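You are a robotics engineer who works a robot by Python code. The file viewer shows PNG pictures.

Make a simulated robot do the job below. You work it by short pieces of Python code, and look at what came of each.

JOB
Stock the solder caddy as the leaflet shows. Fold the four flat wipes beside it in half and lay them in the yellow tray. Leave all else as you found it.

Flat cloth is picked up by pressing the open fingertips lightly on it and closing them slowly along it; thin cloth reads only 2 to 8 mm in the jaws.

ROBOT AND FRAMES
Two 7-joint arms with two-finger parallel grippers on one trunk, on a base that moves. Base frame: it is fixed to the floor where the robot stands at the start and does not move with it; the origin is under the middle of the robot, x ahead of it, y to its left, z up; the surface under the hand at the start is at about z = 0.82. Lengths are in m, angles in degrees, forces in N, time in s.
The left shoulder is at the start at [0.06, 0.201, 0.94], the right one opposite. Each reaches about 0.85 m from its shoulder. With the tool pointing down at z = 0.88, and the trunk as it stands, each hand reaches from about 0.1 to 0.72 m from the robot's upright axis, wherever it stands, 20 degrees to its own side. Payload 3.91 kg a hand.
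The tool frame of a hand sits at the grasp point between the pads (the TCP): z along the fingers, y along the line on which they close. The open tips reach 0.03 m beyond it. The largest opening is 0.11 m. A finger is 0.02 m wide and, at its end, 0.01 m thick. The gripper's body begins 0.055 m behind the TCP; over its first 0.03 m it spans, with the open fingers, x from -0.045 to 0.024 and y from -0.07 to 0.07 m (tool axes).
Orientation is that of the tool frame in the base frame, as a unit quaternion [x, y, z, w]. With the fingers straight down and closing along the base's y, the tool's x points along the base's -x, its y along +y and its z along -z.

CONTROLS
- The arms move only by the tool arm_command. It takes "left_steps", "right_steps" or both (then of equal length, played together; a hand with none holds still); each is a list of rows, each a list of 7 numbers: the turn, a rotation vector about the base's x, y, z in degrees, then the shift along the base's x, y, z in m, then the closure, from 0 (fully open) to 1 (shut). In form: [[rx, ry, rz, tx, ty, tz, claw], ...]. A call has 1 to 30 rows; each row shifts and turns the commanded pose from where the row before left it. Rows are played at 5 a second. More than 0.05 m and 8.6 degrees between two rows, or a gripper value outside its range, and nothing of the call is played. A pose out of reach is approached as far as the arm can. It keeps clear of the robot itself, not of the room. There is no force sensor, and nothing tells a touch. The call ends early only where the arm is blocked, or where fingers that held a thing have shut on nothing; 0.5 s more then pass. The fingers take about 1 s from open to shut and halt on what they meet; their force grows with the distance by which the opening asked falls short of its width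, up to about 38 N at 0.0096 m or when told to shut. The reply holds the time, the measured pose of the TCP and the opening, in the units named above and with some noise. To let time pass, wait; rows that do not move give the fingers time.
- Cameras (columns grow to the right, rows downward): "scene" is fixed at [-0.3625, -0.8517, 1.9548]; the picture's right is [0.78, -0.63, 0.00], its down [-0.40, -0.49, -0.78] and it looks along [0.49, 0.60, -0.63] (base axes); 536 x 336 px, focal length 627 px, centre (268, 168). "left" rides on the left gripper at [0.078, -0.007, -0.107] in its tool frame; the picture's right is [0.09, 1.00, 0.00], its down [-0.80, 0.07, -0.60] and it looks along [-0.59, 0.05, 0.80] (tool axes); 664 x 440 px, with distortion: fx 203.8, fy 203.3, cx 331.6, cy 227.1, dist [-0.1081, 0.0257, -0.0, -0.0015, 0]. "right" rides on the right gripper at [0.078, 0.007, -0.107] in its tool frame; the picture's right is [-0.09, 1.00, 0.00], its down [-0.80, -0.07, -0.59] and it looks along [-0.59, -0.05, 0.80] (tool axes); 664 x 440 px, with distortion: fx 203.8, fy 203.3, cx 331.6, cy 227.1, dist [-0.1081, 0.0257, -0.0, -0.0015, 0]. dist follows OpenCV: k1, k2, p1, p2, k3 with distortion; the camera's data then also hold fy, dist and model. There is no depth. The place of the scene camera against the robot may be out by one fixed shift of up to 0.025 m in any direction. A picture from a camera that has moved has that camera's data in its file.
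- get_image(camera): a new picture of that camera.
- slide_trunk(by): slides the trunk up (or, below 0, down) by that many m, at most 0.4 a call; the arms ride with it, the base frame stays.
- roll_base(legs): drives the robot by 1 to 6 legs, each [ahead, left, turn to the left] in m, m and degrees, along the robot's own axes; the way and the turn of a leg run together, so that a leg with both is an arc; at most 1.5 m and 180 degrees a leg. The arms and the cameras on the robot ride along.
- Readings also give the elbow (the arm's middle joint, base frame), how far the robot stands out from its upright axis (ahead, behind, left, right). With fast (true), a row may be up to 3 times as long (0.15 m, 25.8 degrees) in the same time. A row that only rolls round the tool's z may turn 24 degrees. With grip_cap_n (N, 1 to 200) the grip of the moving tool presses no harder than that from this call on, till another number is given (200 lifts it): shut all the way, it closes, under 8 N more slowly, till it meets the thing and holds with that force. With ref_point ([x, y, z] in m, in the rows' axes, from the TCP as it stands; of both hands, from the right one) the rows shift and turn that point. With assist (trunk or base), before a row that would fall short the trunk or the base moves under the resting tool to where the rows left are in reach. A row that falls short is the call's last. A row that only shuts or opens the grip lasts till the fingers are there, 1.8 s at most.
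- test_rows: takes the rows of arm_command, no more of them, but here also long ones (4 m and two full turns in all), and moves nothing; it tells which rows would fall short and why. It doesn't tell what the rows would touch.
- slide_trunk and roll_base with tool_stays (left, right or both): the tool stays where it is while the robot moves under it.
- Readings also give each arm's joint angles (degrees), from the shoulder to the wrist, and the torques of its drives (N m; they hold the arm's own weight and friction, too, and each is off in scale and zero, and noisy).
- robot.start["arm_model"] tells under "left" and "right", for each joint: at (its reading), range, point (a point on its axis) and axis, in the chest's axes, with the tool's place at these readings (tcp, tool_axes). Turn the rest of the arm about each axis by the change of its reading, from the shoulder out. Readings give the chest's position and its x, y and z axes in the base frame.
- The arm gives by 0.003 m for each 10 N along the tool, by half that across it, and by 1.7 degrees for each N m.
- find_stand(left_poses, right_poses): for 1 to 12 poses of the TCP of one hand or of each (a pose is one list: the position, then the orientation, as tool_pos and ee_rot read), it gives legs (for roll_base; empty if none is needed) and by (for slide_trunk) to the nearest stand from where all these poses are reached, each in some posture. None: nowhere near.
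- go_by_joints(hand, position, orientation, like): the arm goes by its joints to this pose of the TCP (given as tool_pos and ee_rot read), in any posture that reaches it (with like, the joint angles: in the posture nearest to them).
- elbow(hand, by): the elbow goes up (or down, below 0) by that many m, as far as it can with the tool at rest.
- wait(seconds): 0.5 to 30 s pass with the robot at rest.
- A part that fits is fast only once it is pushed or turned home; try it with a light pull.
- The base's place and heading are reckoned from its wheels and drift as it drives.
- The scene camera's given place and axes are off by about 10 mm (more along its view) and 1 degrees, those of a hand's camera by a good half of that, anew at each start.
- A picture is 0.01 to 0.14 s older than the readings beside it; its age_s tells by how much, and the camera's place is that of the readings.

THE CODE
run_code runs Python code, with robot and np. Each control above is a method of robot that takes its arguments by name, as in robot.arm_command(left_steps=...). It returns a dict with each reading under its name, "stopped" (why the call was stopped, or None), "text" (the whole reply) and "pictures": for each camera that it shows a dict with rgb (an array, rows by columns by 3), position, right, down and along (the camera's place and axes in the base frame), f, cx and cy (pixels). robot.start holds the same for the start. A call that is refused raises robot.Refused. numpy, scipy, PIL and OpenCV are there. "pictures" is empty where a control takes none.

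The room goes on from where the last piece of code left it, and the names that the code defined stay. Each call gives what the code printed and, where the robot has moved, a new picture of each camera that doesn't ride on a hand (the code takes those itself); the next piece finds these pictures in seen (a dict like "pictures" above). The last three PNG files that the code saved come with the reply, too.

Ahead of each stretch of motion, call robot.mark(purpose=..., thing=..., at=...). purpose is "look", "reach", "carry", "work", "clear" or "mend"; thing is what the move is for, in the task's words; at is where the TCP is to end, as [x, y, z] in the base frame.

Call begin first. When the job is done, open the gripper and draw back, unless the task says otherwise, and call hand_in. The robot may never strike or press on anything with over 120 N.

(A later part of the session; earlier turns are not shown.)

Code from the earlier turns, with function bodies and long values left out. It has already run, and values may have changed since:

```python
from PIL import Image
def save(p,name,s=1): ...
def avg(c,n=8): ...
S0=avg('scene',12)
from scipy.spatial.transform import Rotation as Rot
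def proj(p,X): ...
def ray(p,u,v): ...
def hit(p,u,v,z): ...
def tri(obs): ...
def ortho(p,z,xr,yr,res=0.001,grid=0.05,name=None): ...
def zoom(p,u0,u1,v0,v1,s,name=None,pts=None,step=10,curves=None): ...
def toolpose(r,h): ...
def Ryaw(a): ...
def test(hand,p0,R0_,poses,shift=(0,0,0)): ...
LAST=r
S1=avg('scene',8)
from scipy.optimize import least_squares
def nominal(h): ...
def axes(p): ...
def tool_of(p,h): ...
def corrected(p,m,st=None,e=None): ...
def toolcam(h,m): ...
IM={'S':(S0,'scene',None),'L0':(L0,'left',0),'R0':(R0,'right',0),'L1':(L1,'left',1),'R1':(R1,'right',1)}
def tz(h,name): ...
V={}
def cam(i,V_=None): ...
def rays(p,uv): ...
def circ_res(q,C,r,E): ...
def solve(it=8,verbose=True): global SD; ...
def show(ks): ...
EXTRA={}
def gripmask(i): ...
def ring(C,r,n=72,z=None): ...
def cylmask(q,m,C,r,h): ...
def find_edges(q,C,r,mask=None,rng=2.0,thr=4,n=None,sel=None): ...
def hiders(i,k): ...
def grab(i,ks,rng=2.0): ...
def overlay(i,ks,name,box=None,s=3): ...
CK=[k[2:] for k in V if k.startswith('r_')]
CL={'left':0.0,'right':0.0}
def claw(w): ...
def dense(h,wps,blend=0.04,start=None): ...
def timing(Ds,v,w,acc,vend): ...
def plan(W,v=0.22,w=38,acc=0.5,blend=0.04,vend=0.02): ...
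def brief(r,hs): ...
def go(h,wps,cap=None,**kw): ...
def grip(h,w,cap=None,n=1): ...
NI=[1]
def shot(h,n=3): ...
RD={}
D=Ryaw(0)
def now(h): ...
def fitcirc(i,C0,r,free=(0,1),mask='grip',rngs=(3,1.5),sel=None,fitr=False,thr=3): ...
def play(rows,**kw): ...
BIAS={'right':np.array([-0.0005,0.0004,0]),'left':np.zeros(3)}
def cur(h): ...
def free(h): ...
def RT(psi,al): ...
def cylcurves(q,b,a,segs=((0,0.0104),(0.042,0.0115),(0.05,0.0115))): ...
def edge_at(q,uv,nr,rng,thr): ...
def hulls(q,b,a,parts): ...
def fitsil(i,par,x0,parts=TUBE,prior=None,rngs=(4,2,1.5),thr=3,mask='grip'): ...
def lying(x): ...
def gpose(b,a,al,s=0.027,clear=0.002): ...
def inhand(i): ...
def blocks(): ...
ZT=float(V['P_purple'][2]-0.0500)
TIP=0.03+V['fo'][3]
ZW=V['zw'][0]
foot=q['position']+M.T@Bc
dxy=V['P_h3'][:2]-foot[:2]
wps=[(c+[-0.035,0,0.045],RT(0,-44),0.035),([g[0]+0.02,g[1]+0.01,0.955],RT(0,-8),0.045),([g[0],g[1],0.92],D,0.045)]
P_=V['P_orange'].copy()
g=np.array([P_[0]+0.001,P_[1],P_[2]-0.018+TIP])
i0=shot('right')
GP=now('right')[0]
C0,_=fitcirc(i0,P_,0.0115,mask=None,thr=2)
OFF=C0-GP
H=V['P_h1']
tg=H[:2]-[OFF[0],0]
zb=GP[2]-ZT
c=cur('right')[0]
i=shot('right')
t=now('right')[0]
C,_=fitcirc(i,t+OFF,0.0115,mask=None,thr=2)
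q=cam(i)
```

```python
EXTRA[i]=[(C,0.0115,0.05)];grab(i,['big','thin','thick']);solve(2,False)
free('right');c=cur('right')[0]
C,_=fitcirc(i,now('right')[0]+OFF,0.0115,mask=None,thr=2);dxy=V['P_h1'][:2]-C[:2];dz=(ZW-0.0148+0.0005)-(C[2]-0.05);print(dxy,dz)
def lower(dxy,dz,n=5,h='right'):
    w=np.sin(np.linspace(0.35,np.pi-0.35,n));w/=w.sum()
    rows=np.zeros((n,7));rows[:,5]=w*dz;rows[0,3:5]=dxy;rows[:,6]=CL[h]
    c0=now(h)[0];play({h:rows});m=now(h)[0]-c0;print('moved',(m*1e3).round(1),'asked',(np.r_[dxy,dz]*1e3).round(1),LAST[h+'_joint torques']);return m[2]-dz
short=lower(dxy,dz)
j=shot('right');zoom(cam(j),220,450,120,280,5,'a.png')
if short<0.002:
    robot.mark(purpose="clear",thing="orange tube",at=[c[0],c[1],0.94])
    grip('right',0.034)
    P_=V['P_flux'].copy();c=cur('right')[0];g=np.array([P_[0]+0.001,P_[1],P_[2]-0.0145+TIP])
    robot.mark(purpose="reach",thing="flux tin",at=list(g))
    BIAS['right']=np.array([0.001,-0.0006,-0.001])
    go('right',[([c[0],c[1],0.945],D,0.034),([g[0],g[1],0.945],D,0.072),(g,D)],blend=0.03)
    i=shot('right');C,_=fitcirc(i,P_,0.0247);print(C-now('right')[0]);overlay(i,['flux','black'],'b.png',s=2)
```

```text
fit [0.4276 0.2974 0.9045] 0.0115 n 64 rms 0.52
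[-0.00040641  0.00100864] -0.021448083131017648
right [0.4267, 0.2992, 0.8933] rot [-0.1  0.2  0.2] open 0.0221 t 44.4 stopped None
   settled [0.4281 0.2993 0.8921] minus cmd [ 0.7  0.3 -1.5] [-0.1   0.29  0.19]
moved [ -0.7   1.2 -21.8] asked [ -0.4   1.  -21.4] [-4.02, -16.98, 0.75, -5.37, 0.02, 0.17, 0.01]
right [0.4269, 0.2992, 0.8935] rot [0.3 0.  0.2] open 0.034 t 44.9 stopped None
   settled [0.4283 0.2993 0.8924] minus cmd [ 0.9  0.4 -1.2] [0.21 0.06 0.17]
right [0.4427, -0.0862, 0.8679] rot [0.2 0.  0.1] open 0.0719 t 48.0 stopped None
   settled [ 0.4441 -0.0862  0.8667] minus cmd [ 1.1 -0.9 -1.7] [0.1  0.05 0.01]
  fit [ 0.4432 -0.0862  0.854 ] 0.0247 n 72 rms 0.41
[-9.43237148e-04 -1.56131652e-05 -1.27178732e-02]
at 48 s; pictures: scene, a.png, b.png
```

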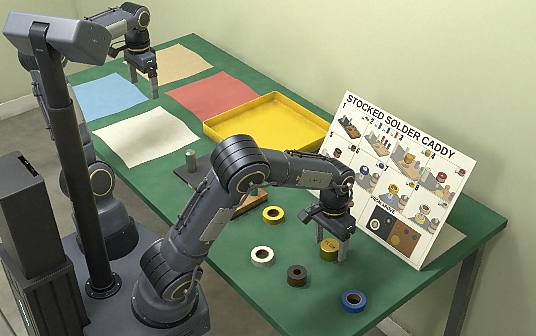

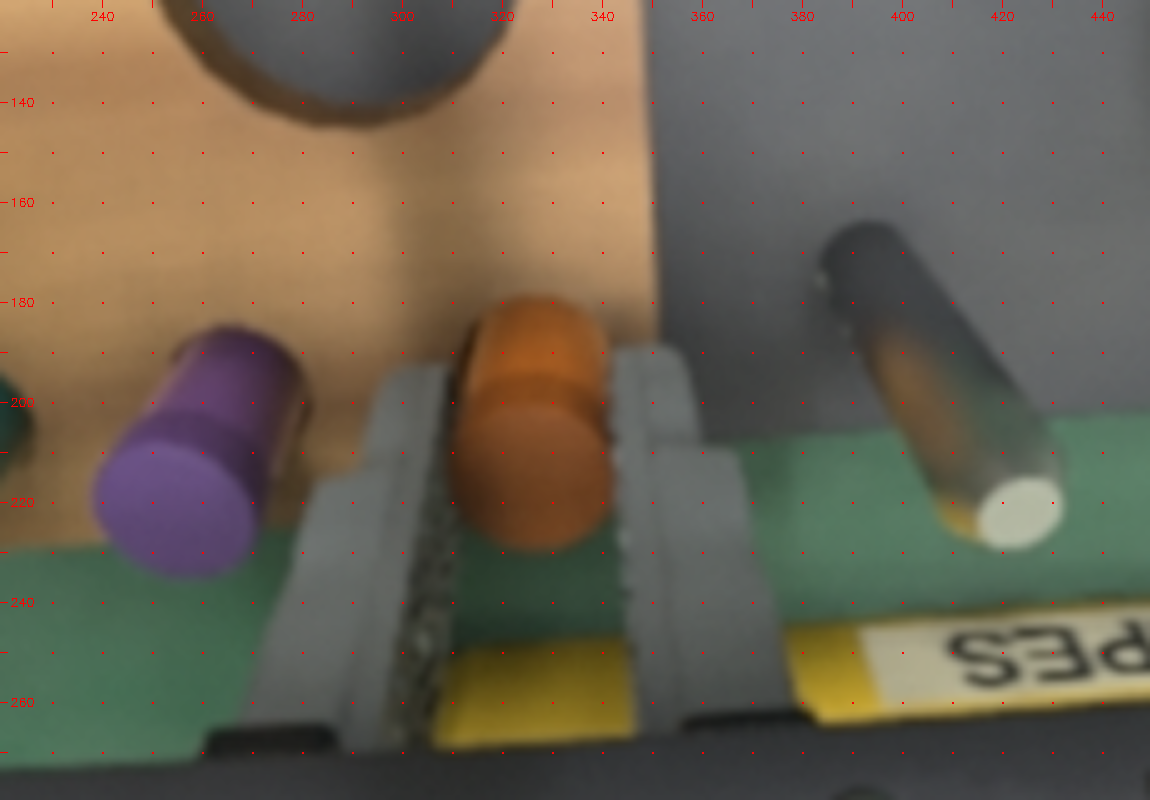

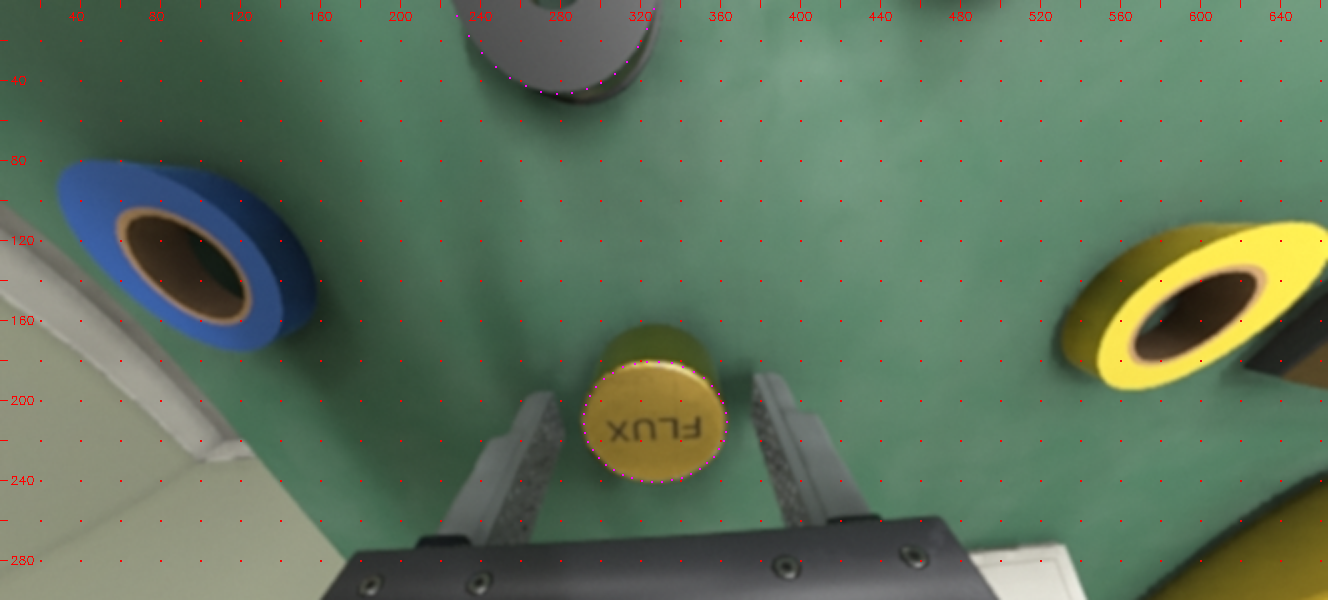

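```python
free('right');grip('right',0,cap=25)
i0=shot('right');GP=now('right')[0];C0,_=fitcirc(i0,P_,0.0247,thr=2);OFF=C0-GP;print('OFF',OFF)
H=V['P_big'];tg=H[:2]-[OFF[0],0];BIAS['right']=np.array([0.001,0.0005,-0.001])
zb=GP[2]-ZT
robot.mark(purpose="carry",thing="flux tin",at=[H[0],H[1],ZW-0.015+zb])
c=cur('right')[0]
go('right',[([c[0]-0.003,c[1],0.93],D),([tg[0],tg[1],0.945],D),([tg[0],tg[1],ZW+0.007+zb],D)],blend=0.03,v=0.2)
i=shot('right');t=now('right')[0]
C,_=fitcirc(i,t+OFF,0.0247,thr=2);print('in hand',C-t,'hole',H)
q=cam(i);zoom(q,220,450,120,280,6,'a.png',curves=[proj(q,ring(C,0.0247,60)),proj(q,ring(C,0.0247,60,C[2]-0.0335))]+[proj(q,ring(V['P_'+k],V['r_'+k][0],60)) for k in('big','thin')]);overlay(i,['thick','thin','big'],'b.png',s=2)
```

```text
right [0.4422, -0.0859, 0.8684] rot [-0.3 -0.2  0. ] open 0.0485 t 49.5 stopped None
   settled [ 0.4436 -0.0858  0.8673] minus cmd [ 0.6 -0.5 -1.1] [-0.3  -0.11 -0.03]
  fit [ 0.4433 -0.0863  0.854 ] 0.0247 n 45 rms 0.43
OFF [-0.00034117 -0.0004663  -0.01329226]
right [0.3613, 0.2776, 0.9019] rot [-0.2 -0.2  0.1] open 0.0485 t 53.3 stopped None
   settled [0.3626 0.2776 0.9008] minus cmd [ 1.9 -0.  -1.4] [-0.27 -0.11  0.04]
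  fit [0.3626 0.2773 0.8875] 0.0247 n 43 rms 0.5
in hand [ 5.18275201e-06 -2.66675799e-04 -1.32922588e-02] hole [0.36131558 0.27809745 0.8473265 ]
at 53 s; pictures: scene, a.png, b.png
```

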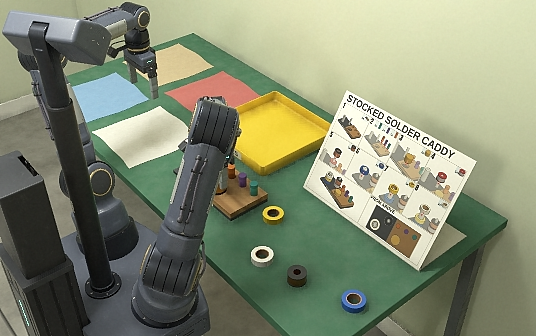

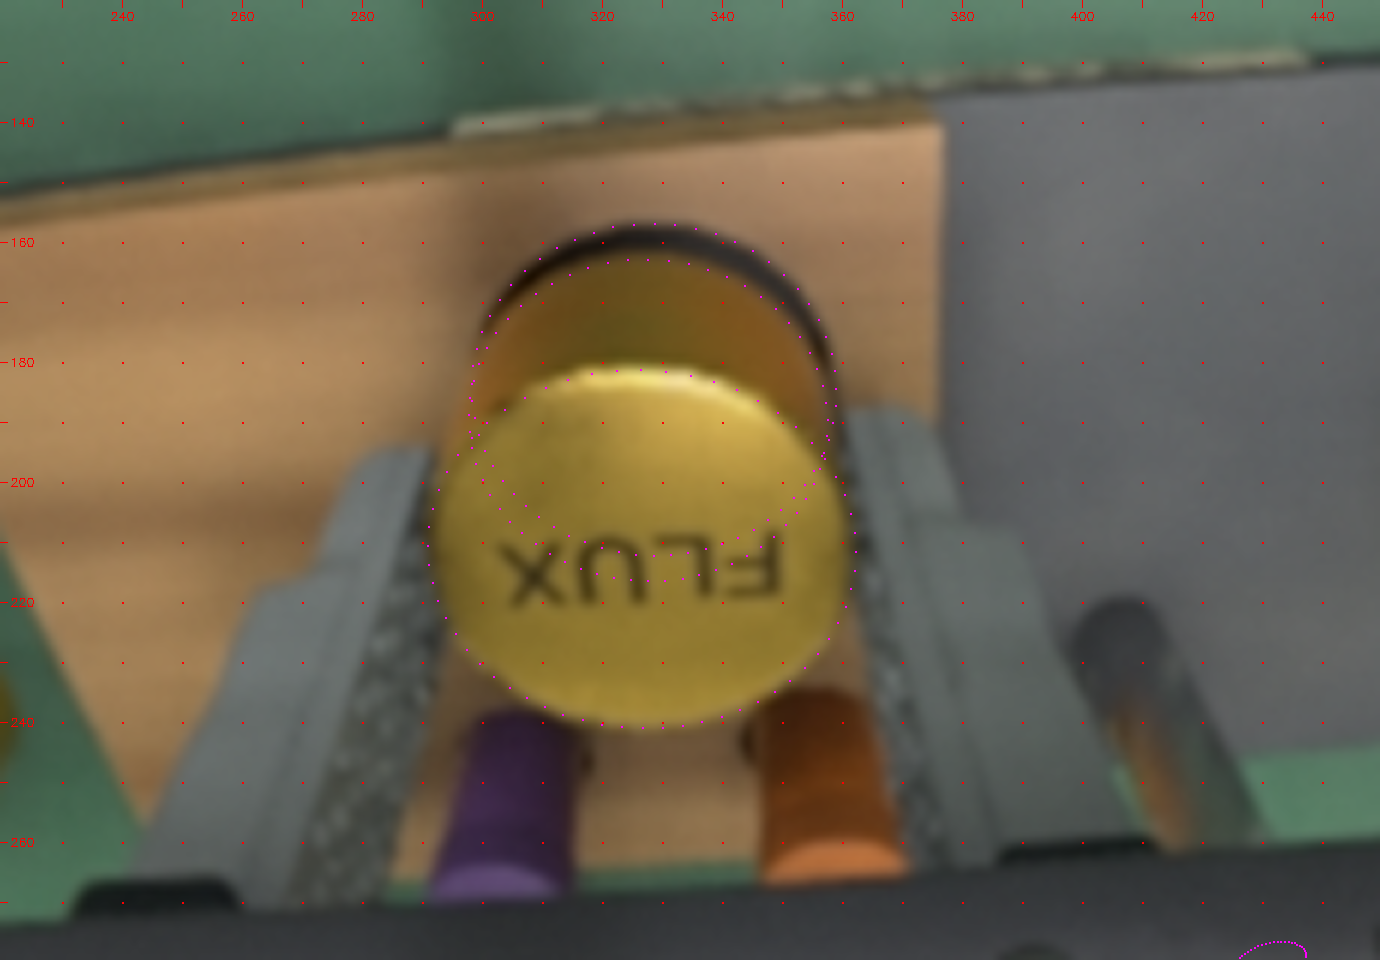

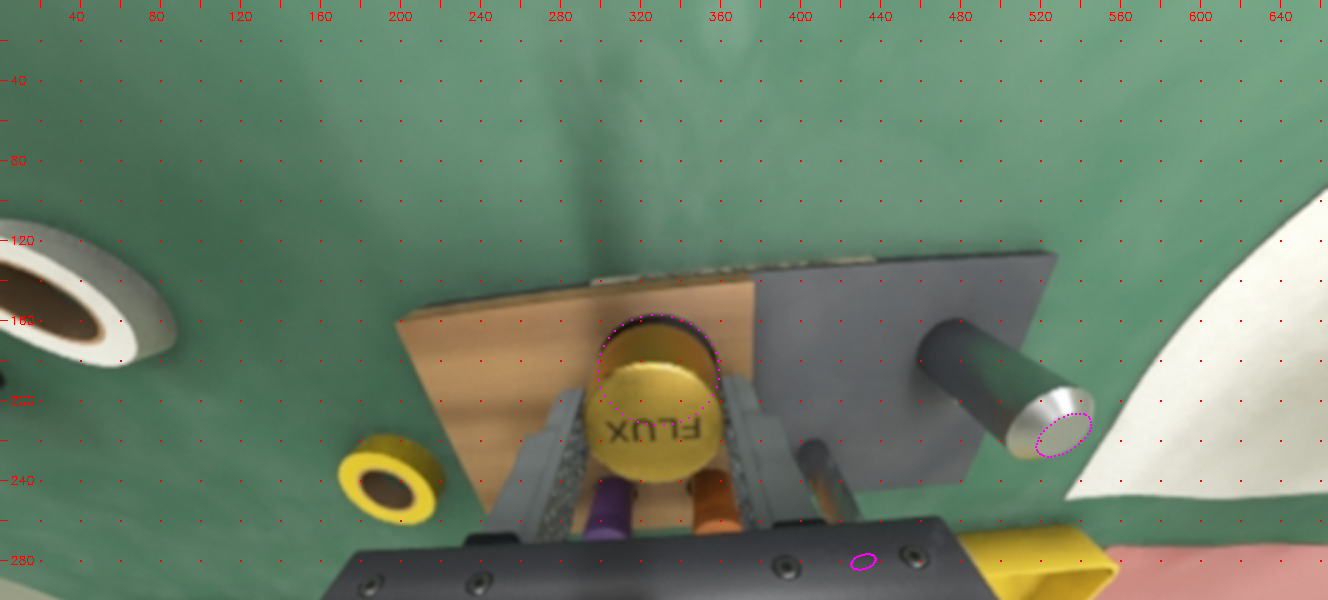

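```python
near=lambda d:d[0]<-0.6*np.linalg.norm(d[:2])
far=lambda d:d[0]>0.6*np.linalg.norm(d[:2])
for j in(IM and ['R%d'%(NI[0]-2),i0,i]):
    t=tool_of(IM[j][0],'right')[0]
    off=OFF if j!='R%d'%(NI[0]-2) else P_-t
    for nm,dz,sel in(('foot near',-0.0335,near),('top near',0,near),('top far',0,far)):
        Cf,_=fitcirc(j,t+off+[0,0,dz],0.0247,sel=sel,thr=2,rngs=(2.2,1.5));print(j,nm,((Cf-t)*1e3).round(1))
Ch,_=fitcirc(i,V['P_big'],0.0258,sel=near,thr=2,rngs=(1.5,1.2))
a=zoom(IM[i0][0],280,375,150,250,7);b=zoom(IM[i][0],280,375,150,250,7)
Image.fromarray(np.hstack([a,b])).save('a.png')
```

```text
fit [ 0.4428 -0.0862  0.8205] 0.0247 n 21 rms 0.14
R17 foot near [ -1.3  -0.  -46.2]
  fit [ 0.443  -0.0865  0.854 ] 0.0247 n 20 rms 0.21
R17 top near [ -1.1  -0.3 -12.7]
  fit [ 0.4433 -0.0861  0.854 ] 0.0247 n 21 rms 0.13
R17 top far [ -0.8   0.1 -12.7]
  fit [ 0.443  -0.0864  0.8205] 0.0247 n 21 rms 0.17
R18 foot near [ -0.6  -0.6 -46.8]
  fit [ 0.443  -0.0865  0.854 ] 0.0247 n 19 rms 0.18
R18 top near [ -0.6  -0.7 -13.3]
  fit [ 0.4437 -0.0861  0.854 ] 0.0247 n 21 rms 0.17
R18 top far [  0.1  -0.3 -13.3]
  fit [0.3617 0.2772 0.854 ] 0.0247 n 20 rms 0.09
R19 foot near [ -0.9  -0.3 -46.8]
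  fit [0.3622 0.2766 0.8875] 0.0247 n 16 rms 0.32
R19 top near [ -0.4  -0.9 -13.3]
  fit [0.3628 0.2773 0.8875] 0.0247 n 21 rms 0.27
R19 top far [  0.2  -0.2 -13.3]
  fit [0.3614 0.2781 0.8473] 0.0258 n 21 rms 0.18
at 53 s; pictures: a.png
```

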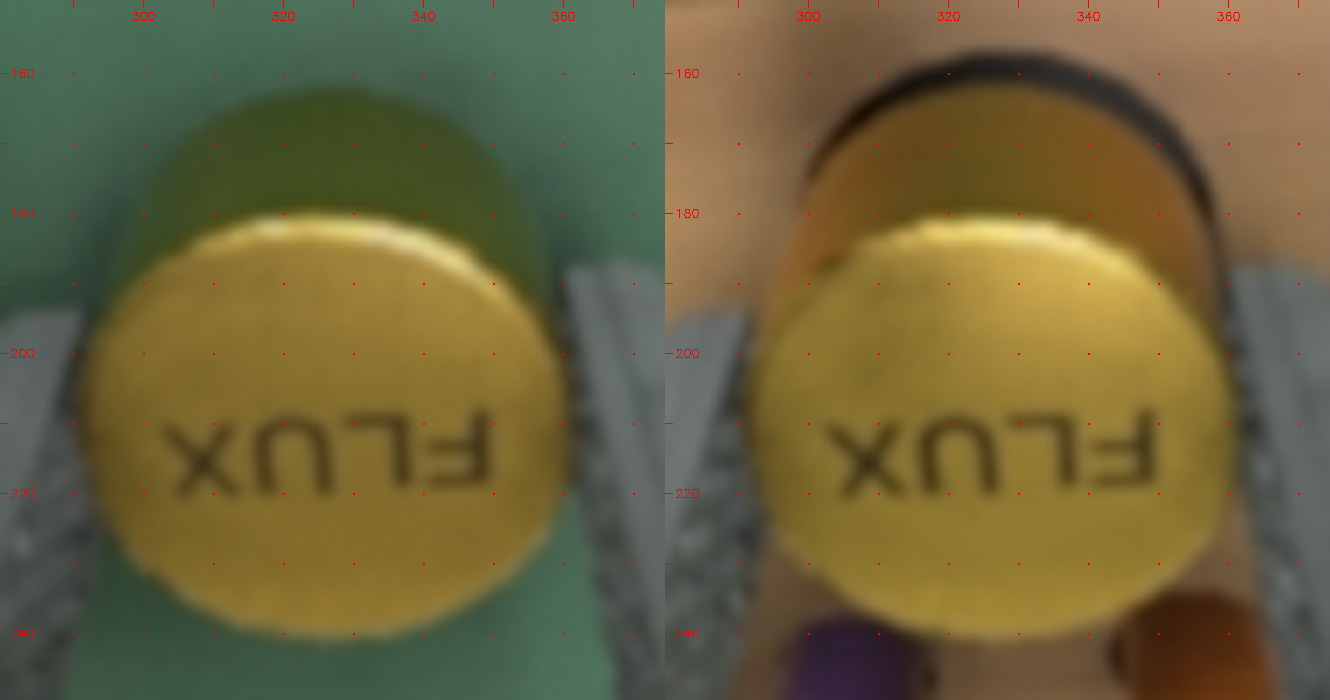

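```python
grab(i,['thick','yellow']);free('right')
short=lower([-0.0005,0.0007],-0.021)
j=shot('right');zoom(cam(j),220,450,120,280,5,'a.png')
jl=shot('left',6);q=cam(jl)
zoom(q,60,200,240,330,9,'b.png')
```

```text
right [0.3604, 0.2775, 0.8807] rot [-0.2 -0.2  0.1] open 0.0485 t 54.7 stopped None
   settled [0.3616 0.2776 0.8795] minus cmd [ 1.5 -0.7 -1.6] [-0.28 -0.13  0.03]
moved [ -1.    0.1 -21.3] asked [ -0.5   0.7 -21. ] [-3.19, -15.38, 0.74, -4.77, -0.01, 0.05, 0.04]
at 55 s; pictures: scene, a.png, b.png
```

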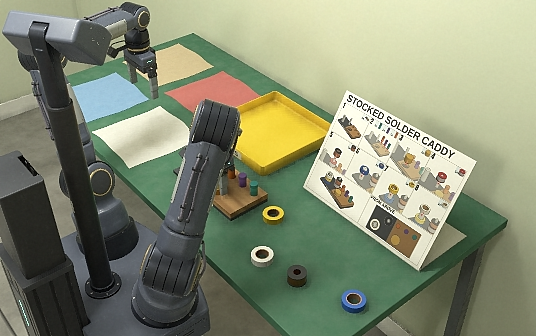

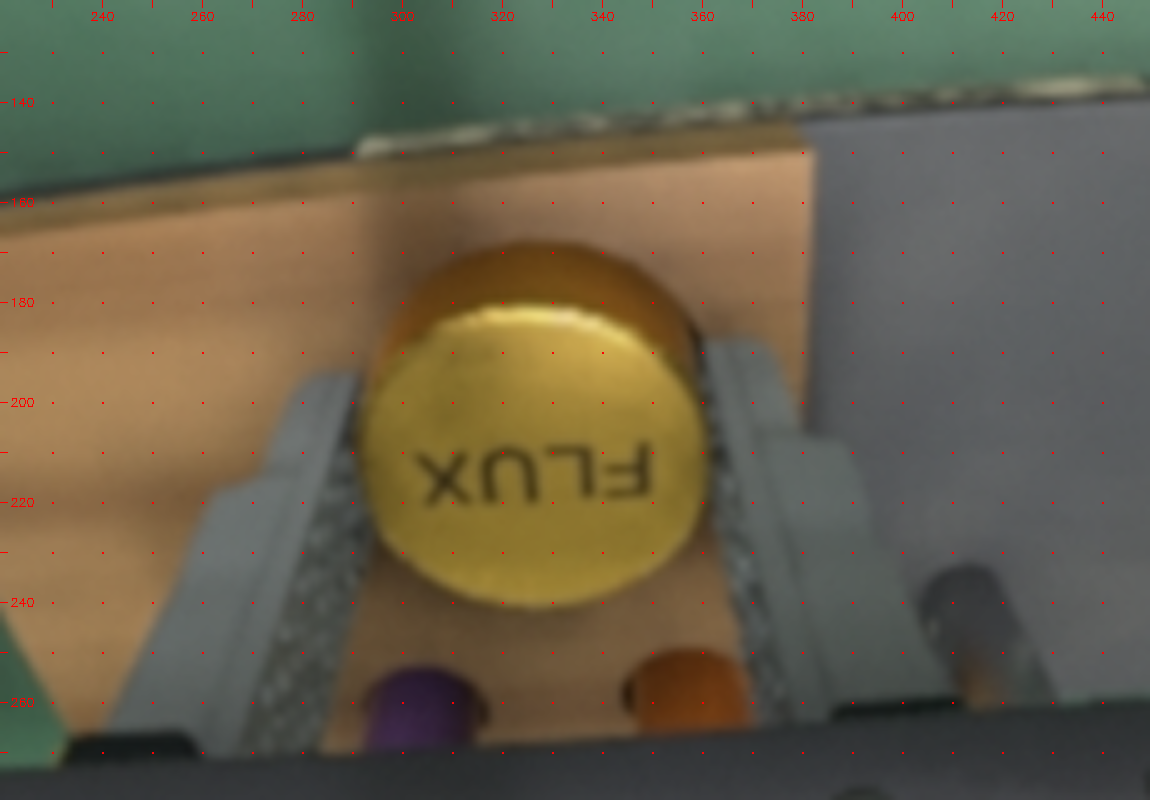

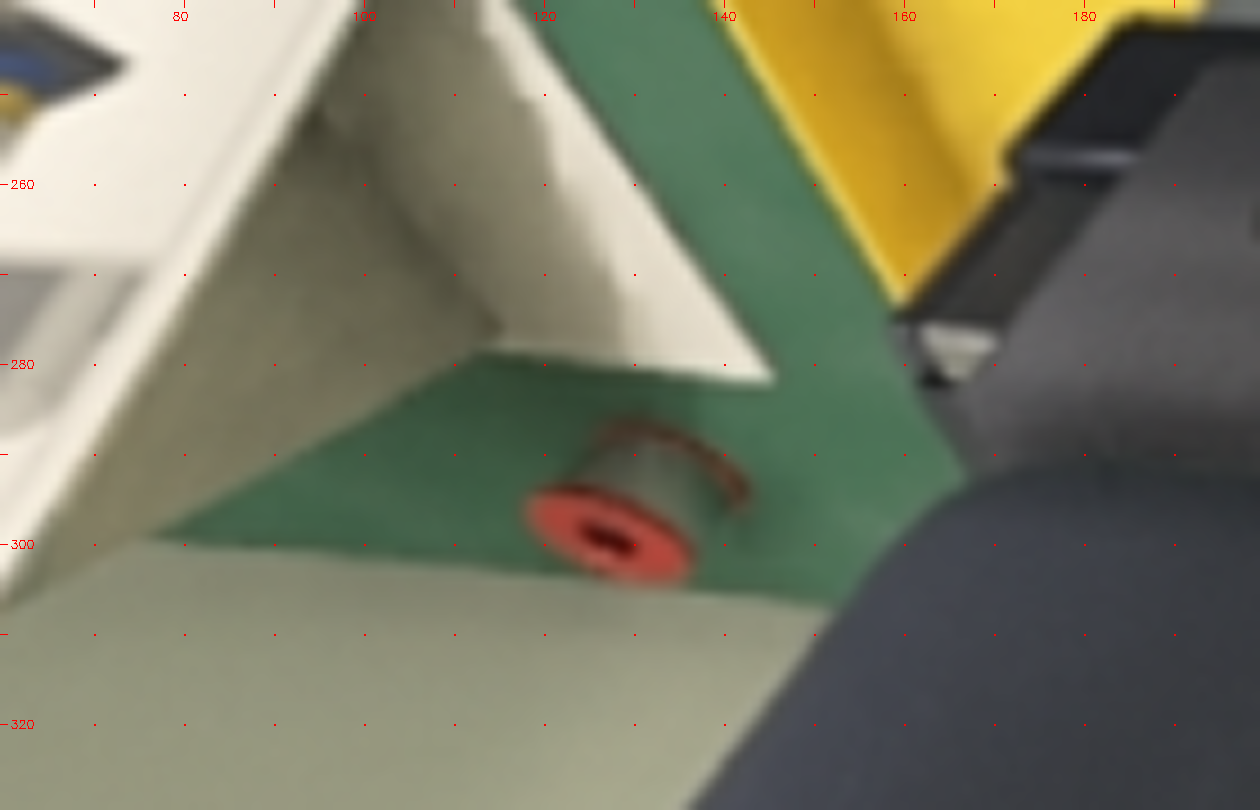

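```python
q=cam(jl);qs=cam('S')
print('red top',hit(q,127.0,299.2,ZT+0.026))
Cr,rr=fitcirc(jl,hit(q,127.0,299.2,ZT+0.026),0.024,fitr=True,rngs=(2,1.2))
fitcirc(jl,Cr-[0,0,0.024],0.024,(2,),sel=lambda d:-d[0]*0.6+d[1]*0.8>0.012,rngs=(2,1.2))
print('foot back left',hit(q,145.8,282,ZT+.002),'strut foot',hit(q,115,277.5,ZT+.002),'front left',hit(q,106.7,226.7,ZT))
print('table back edge',hit(q,76,299.2,ZT),hit(q,151,306.7,ZT))
def onplane(p,u,v,ax,val):
    d=ray(p,u,v);return p['position']+d*(val-p['position'][ax])/d[ax]
print('top left',onplane(qs,347,90,1,0.1525),'top right',onplane(qs,475.7,162,1,-0.268),'foot back right',hit(qs,466.3,235.7,ZT))
print('strut upper',onplane(q,60,306.7,1,hit(q,115,277.5,ZT)[1]))
print('table corners',[hit(qs,u/3,v/3,ZT).round(3) for u,v in((580,99),(1522,660),(98,265))])
S3=avg('scene',8);IM['S3']=(S3,'scene',None);zoom(S3,180,350,70,190,8,'a.png')
zoom(cam('L1'),440,664,130,330,5,'b.png')
zoom(cam('R1'),0,200,130,330,5,'c.png');
```

```text
red top [0.82160676 0.08579467 0.84652722]
  fit [0.824  0.085  0.8465] 0.0242 n 69 rms 0.25
  fit [0.824  0.085  0.8171] 0.024 n 18 rms 0.32
foot back left [0.76230231 0.15484389 0.82252722] strut foot [0.75677121 0.0657273  0.82252722] front left [0.5724406  0.15102953 0.82052722]
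table back edge [ 0.8950783  -0.14286701  0.82052722] [0.89745791 0.10409384 0.82052722]
top left [0.72305541 0.1525     1.08167892] top right [ 0.71753297 -0.268       1.08078378] foot back right [ 0.76004393 -0.26672645  0.82052722]
strut upper [0.72534199 0.06220394 0.93000276]
table corners [array([0.899, 1.196, 0.821]), array([ 0.892, -0.3  ,  0.821]), array([0.207, 1.198, 0.821])]
at 55 s; pictures: a.png, b.png, c.png
```

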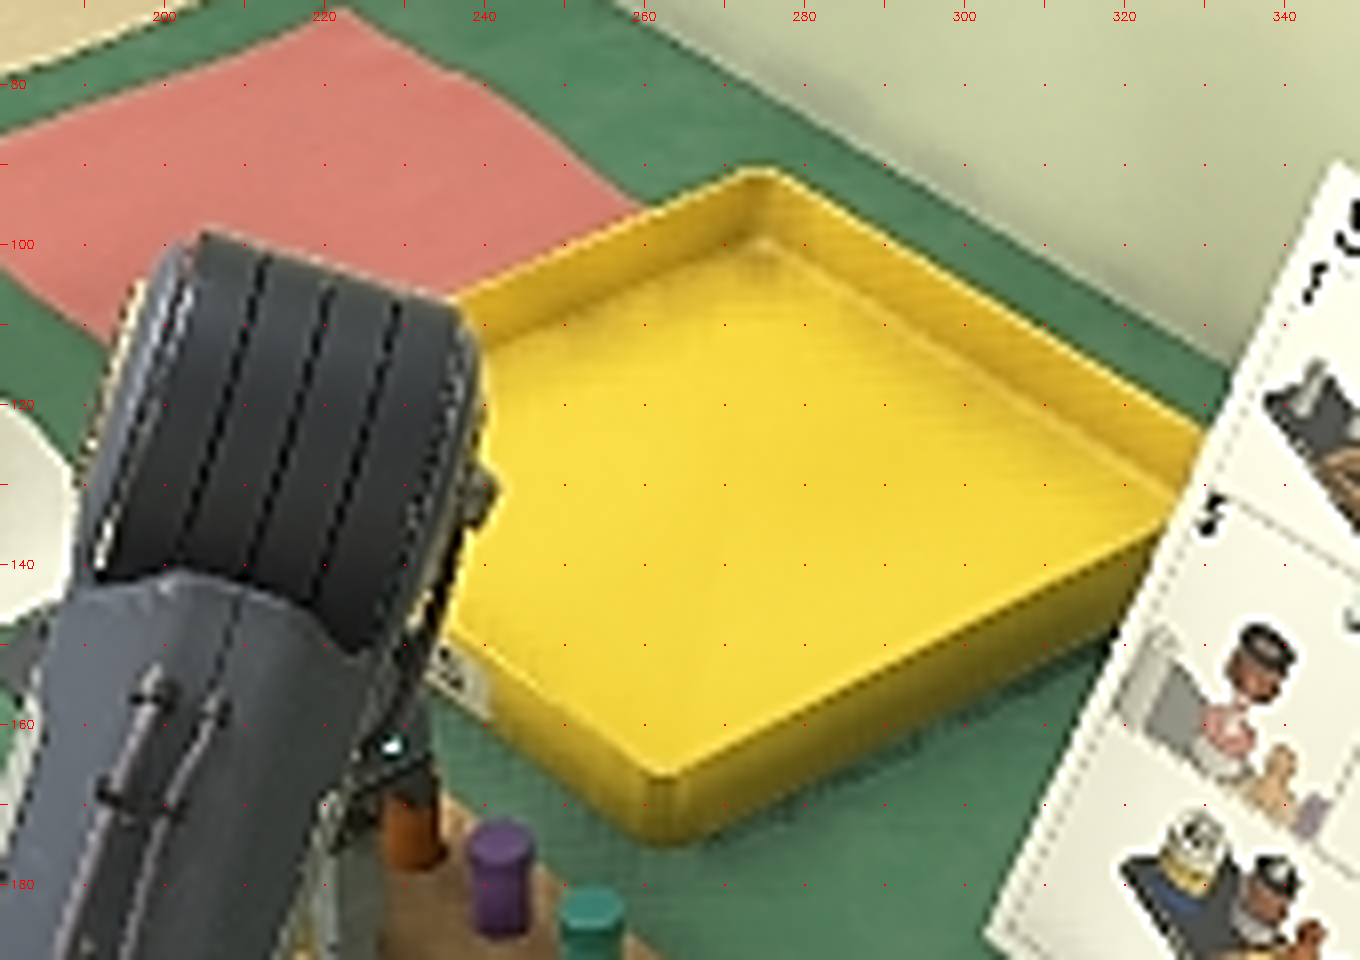

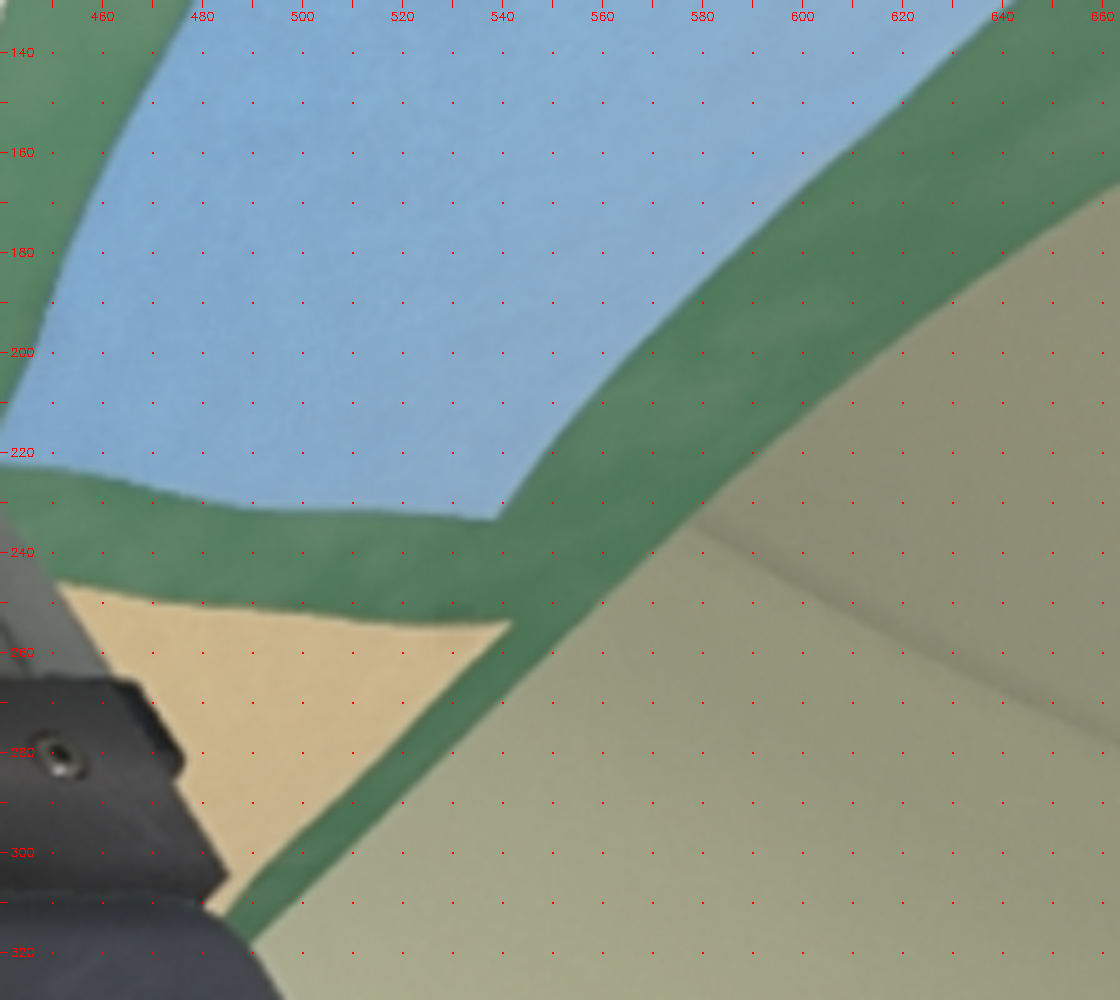

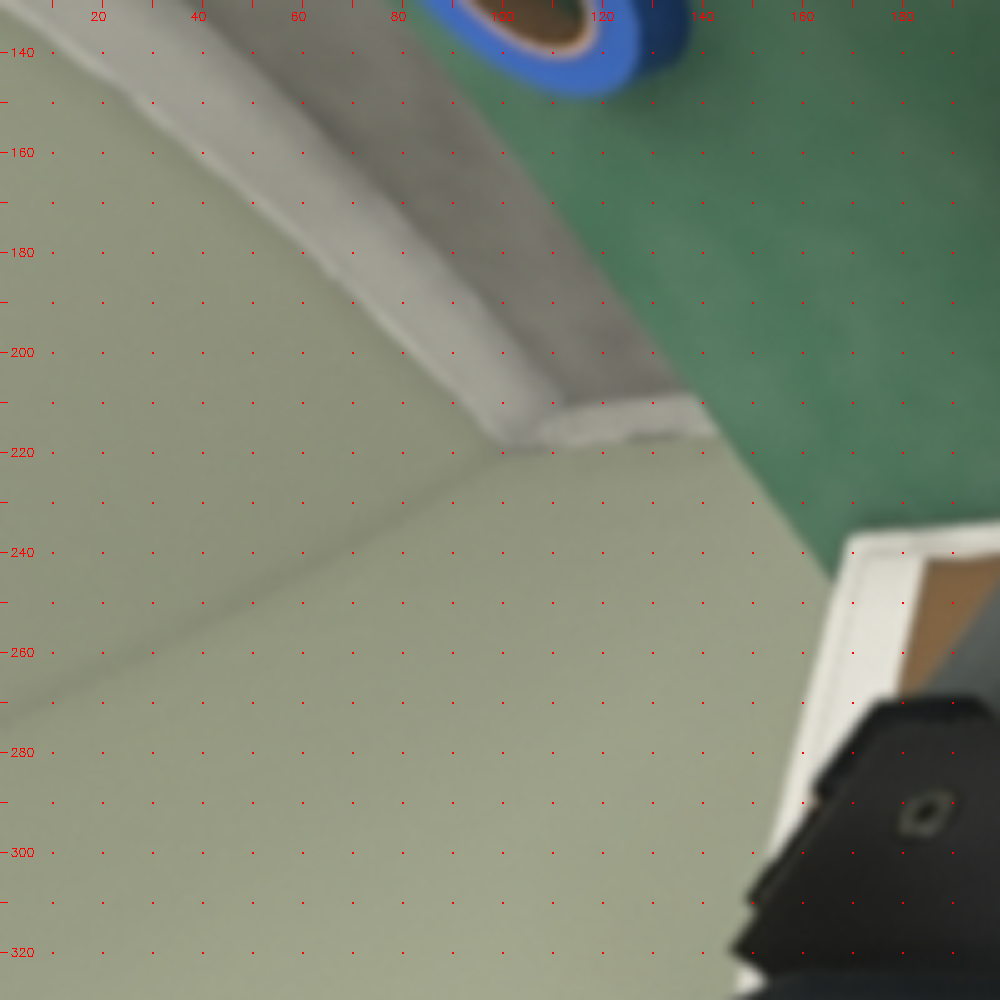

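```python
q=cam('R1');print('wall foot',hit(q,125,209,0.0),hit(q,112,210,0))
q=cam('R13');print(q['position'])
for u,v in((370,70),(200,40),(520,62),(360,97)):
    print((u,v),[hit(q,u,v,z).round(3) for z in(0.8,0.7,0.3)])
print('table edge',hit(q,330,108,ZT),hit(q,100,143,ZT),hit(q,600,90,ZT))
zoom(q,100,664,0,160,3,'a.png')
zoom(S1,20,260,150,336,6,'b.png')
zoom(S0,20,260,150,336,6,'c.png');
```

```text
wall foot [ 0.90475436 -1.43626581  0.        ] [ 0.90197742 -1.54380626  0.        ]
[0.18205145 0.13217018 1.02473056]
(370, 70) [array([0.176, 0.168, 0.8  ]), array([0.173, 0.184, 0.7  ]), array([0.162, 0.248, 0.3  ])]
(200, 40) [array([0.138, 0.022, 0.8  ]), array([ 0.119, -0.027,  0.7  ]), array([ 0.04 , -0.223,  0.3  ])]
(520, 62) [array([0.177, 0.308, 0.8  ]), array([0.174, 0.386, 0.7  ]), array([0.164, 0.7  , 0.3  ])]
(360, 97) [array([0.198, 0.159, 0.8  ]), array([0.204, 0.17 , 0.7  ]), array([0.232, 0.217, 0.3  ])]
table edge [0.20290424 0.1291545  0.82052722] [ 0.20486851 -0.11135552  0.82052722] [0.2040614  0.37270502 0.82052722]
at 55 s; pictures: a.png, b.png, c.png
```

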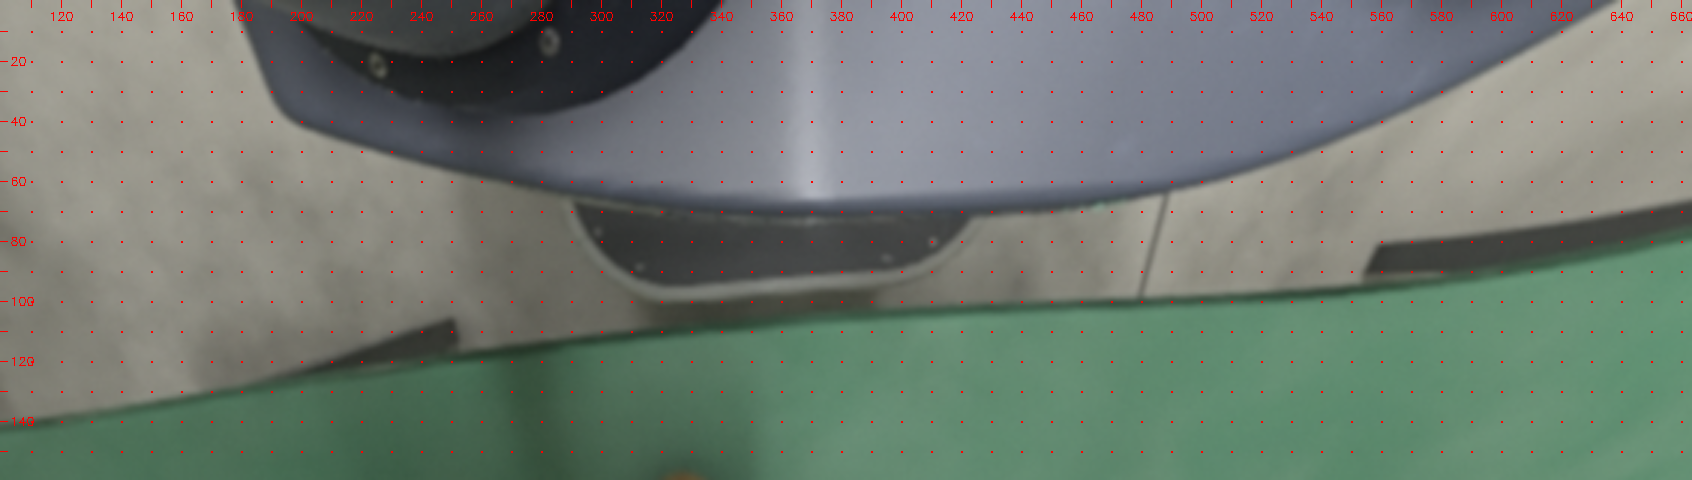

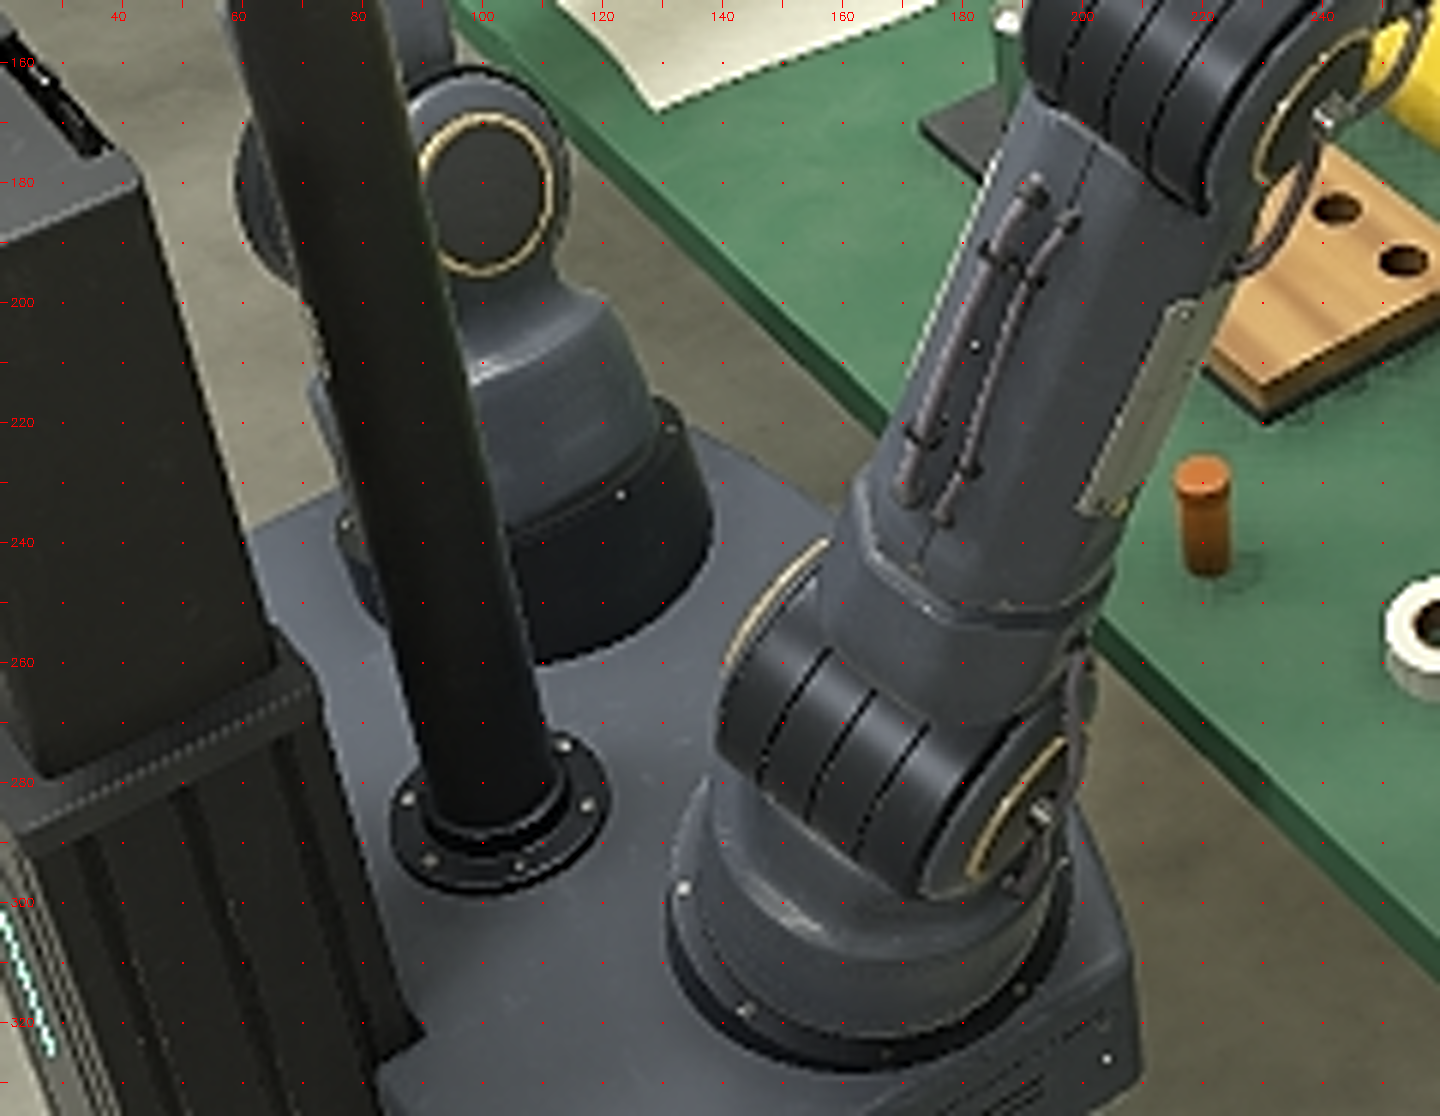

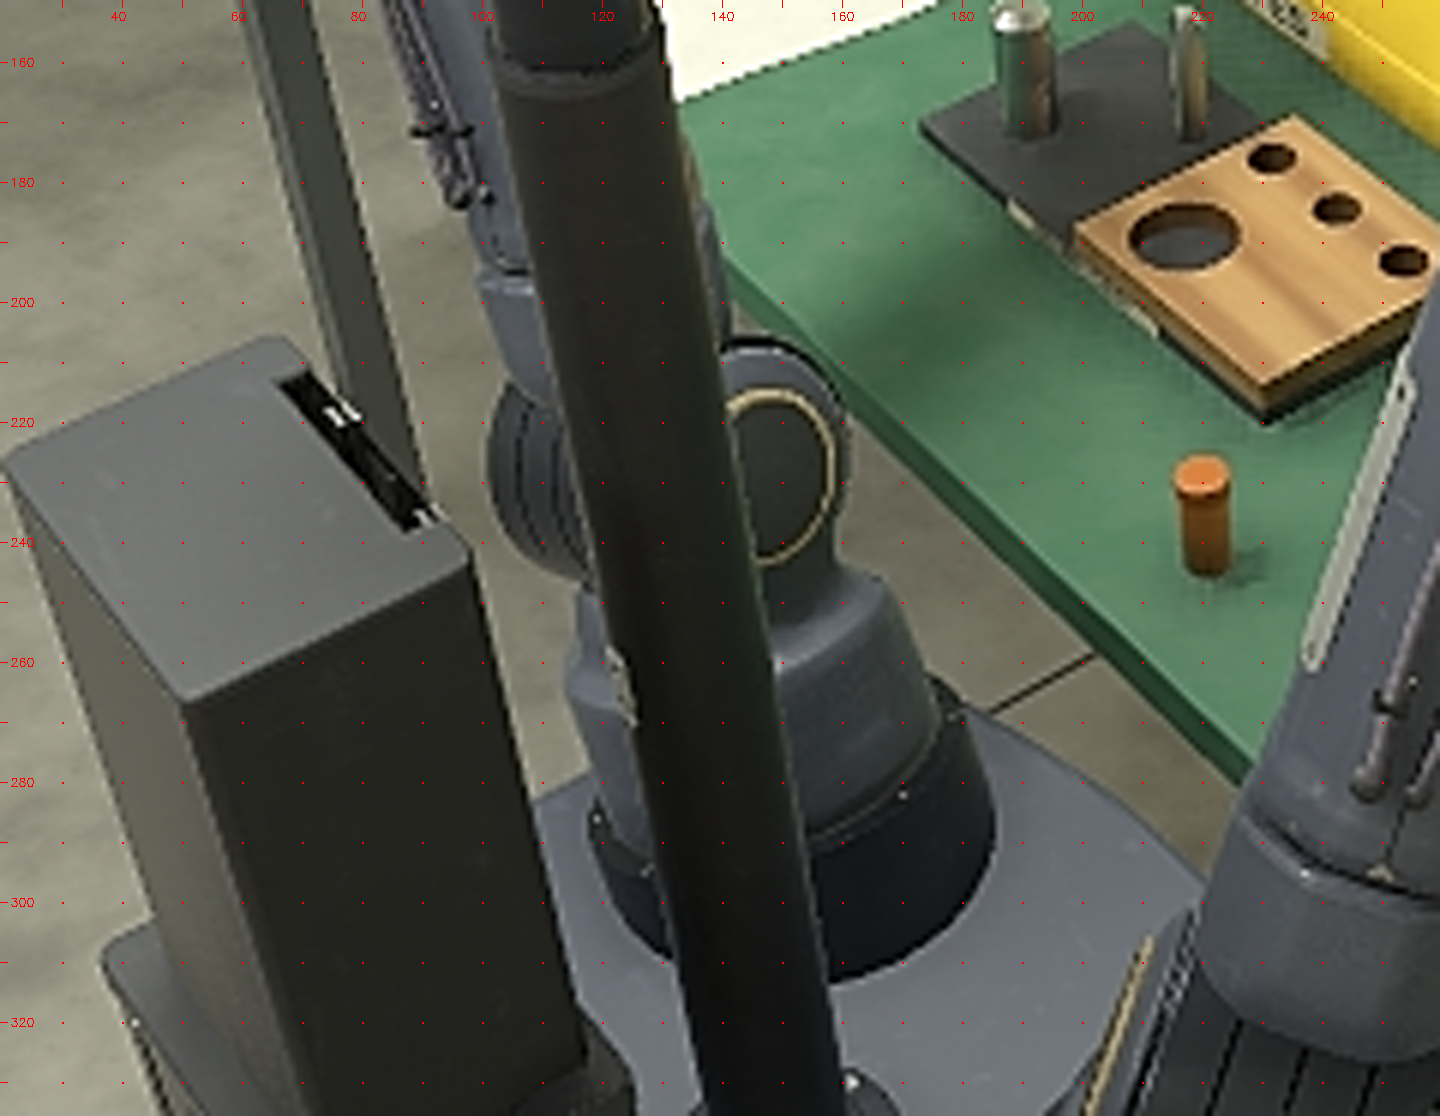

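```python
X,e=tri([(cam('R13'),197,38),(cam('S'),207,306.3)]);print(X,e)
q=cam('R13');out=np.array([hit(q,u,v,X[2]-0.005)[:2]-[-0.002,0.2293] for u,v in((180,5),(190,30),(200,41),(240,54),(280,63),(330,69),(370,71),(440,70),(490,63),(540,50),(600,22),(635,1))]);print(out.round(3))
for th in(0,10,15,18,20,25):
    c_,s_=np.cos(np.radians(th)),np.sin(np.radians(th));print(th,(out[:,0]*c_+np.abs(out[:,1])*s_).max().round(3))
AM=robot.start['arm_model']
def fk(h,qd):
    m=AM[h];R=np.eye(3);t=np.zeros(3);pts=[]
    for j in range(7):
        p=np.array(m['point'][j]);a=np.array(m['axis'][j]);pts.append(R@p+t)
        Rj=Rot.from_rotvec(a/np.linalg.norm(a)*np.radians(qd[j]-m['at'][j])).as_matrix()
        t=R@(p-Rj@p)+t;R=R@Rj
    return np.array(pts),R@np.array(m['tcp'])+t,R@np.array(m['tool_axes']).T
def ik(h,p,R,q0,base=(0,0.229,0,0)):
    Z=Rot.from_euler('z',base[2],degrees=True);o=np.array([base[0],base[1],0.9398+base[3]])
    pl=Z.inv().apply(np.array(p)-o);Rl=(Z.inv()*R).as_matrix();rg=np.array(AM[h]['range'])
    def f(x):
        _,t,M=fk(h,x);return np.r_[(t-pl)*1000,Rot.from_matrix(M@Rl.T).as_rotvec()*300,(x-q0)*0.004]
    s=least_squares(f,np.clip(q0,rg[:,0]+.1,rg[:,1]-.1),bounds=(rg[:,0],rg[:,1]))
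    return s.x,np.linalg.norm(s.fun[:6]),Z.apply(fk(h,s.x)[0])+o
# leaflet as points
g_=np.linspace(0,1,30)
board=np.array([[0.572+0.151*a,y,0.82+0.262*a] for a in g_ for y in np.linspace(-0.1,0.153,26)])
strut=np.array([[0.757-0.064*a,y,0.82+0.22*a] for a in g_ for y in np.linspace(-0.1,0.066,16)])
LEAF=np.vstack([board,strut])
def segd(P_,a,b):
    u=np.clip((P_-a)@(b-a)/((b-a)@(b-a)),0,1);return np.linalg.norm(P_-a-u[:,None]*(b-a),axis=1)
def boxd(Pl,lo,hi): return np.linalg.norm(np.maximum(0,np.maximum(np.array(lo)-Pl,Pl-np.array(hi))),axis=1)
def handd(P_,p,R):
    Pl=R.inv().apply(P_-p)
    return dict(body=boxd(Pl,(-.045,-.072,-.135),(.035,.072,-.055)).min(),cam=boxd(Pl,(0.03,-.03,-.15),(.11,.03,-.09)).min(),wrist=(segd(Pl,np.array([0,0,-.13]),np.array([0,0,-.205]))-.052).min(),fing=boxd(Pl,(-.01,-.055,-.055),(.01,.055,.03)).min())
sp=np.array([0.819,0.089,0.843])
q0=np.array(LAST['left_joint angles'])
for yaw in(-18,):
  for be,ph in((45,-50),(45,-55),(45,-60),(40,-60),(40,-65),(48,-55),(50,-55)):
    R=RT(ph,-be);p=sp-R.apply([0,0,0.018]);x,err,pts=ik('left',p,R,q0,(0.0,0.229,yaw,0))
    d=handd(LEAF,p,R);d['fore']=(segd(LEAF,pts[3],pts[5])-.05).min()
    print(yaw,be,ph,x.round(0),round(err,1),'elbow',pts[3].round(2),'wrist',pts[5].round(3),{k:round(v,3) for k,v in d.items()})
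```

```text
[0.13136409 0.0077598  0.77522108] [array([ 0. , -0.2]), array([ 0.1, -0. ])]
[[ 0.11  -0.228]
 [ 0.126 -0.228]
 [ 0.135 -0.222]
 [ 0.15  -0.186]
 [ 0.163 -0.147]
 [ 0.173 -0.097]
 [ 0.178 -0.056]
 [ 0.181  0.018]
 [ 0.177  0.07 ]
 [ 0.17   0.118]
 [ 0.159  0.157]
 [ 0.153  0.173]]
0 0.181
10 0.188
15 0.195
18 0.2
20 0.205
25 0.216
-18 45 -50 [  2.  73.  15.  27.  -9.  45. -36.] 0.0 elbow [0.44 0.34 1.03] wrist [0.718 0.21  1.001] {'body': np.float64(0.01), 'cam': np.float64(0.061), 'wrist': np.float64(0.015), 'fing': np.float64(0.015), 'fore': np.float64(0.017)}
-18 45 -55 [  2.  76.  16.  20.  -6.  51. -44.] 0.0 elbow [0.44 0.34 1.02] wrist [0.729 0.218 1.001] {'body': np.float64(0.014), 'cam': np.float64(0.071), 'wrist': np.float64(0.027), 'fing': np.float64(0.015), 'fore': np.float64(0.028)}
-18 45 -60 [  1.  82.  15.   4.  -2.  62. -51.] 0.0 elbow [0.44 0.32 0.98] wrist [0.74  0.226 1.001] {'body': np.float64(0.018), 'cam': np.float64(0.082), 'wrist': np.float64(0.039), 'fing': np.float64(0.015), 'fore': np.float64(0.037)}
-18 40 -60 [ -1.  83.   5.   2.   4.  66. -48.] 9.6 elbow [0.44 0.31 0.98] wrist [0.736 0.216 1.011] {'body': np.float64(0.017), 'cam': np.float64(0.077), 'wrist': np.float64(0.03), 'fing': np.float64(0.015), 'fore': np.float64(0.025)}
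-18 40 -65 [ -0.  83.   1.   2.  10.  68. -53.] 17.1 elbow [0.44 0.31 0.98] wrist [0.739 0.223 1.01 ] {'body': np.float64(0.02), 'cam': np.float64(0.087), 'wrist': np.float64(0.04), 'fing': np.float64(0.014), 'fore': np.float64(0.033)}
-18 48 -55 [  4.  73.  19.  26.  -6.  45. -45.] 0.0 elbow [0.44 0.35 1.02] wrist [0.724 0.225 0.992] {'body': np.float64(0.014), 'cam': np.float64(0.074), 'wrist': np.float64(0.032), 'fing': np.float64(0.015), 'fore': np.float64(0.035)}
-18 50 -55 [  5.  72.  21.  29.  -6.  42. -47.] 0.0 elbow [0.44 0.36 1.03] wrist [0.721 0.229 0.986] {'body': np.float64(0.014), 'cam': np.float64(0.077), 'wrist': np.float64(0.035), 'fing': np.float64(0.015), 'fore': np.float64(0.039)}
at 55 s; pictures: none, as the robot has not moved
```

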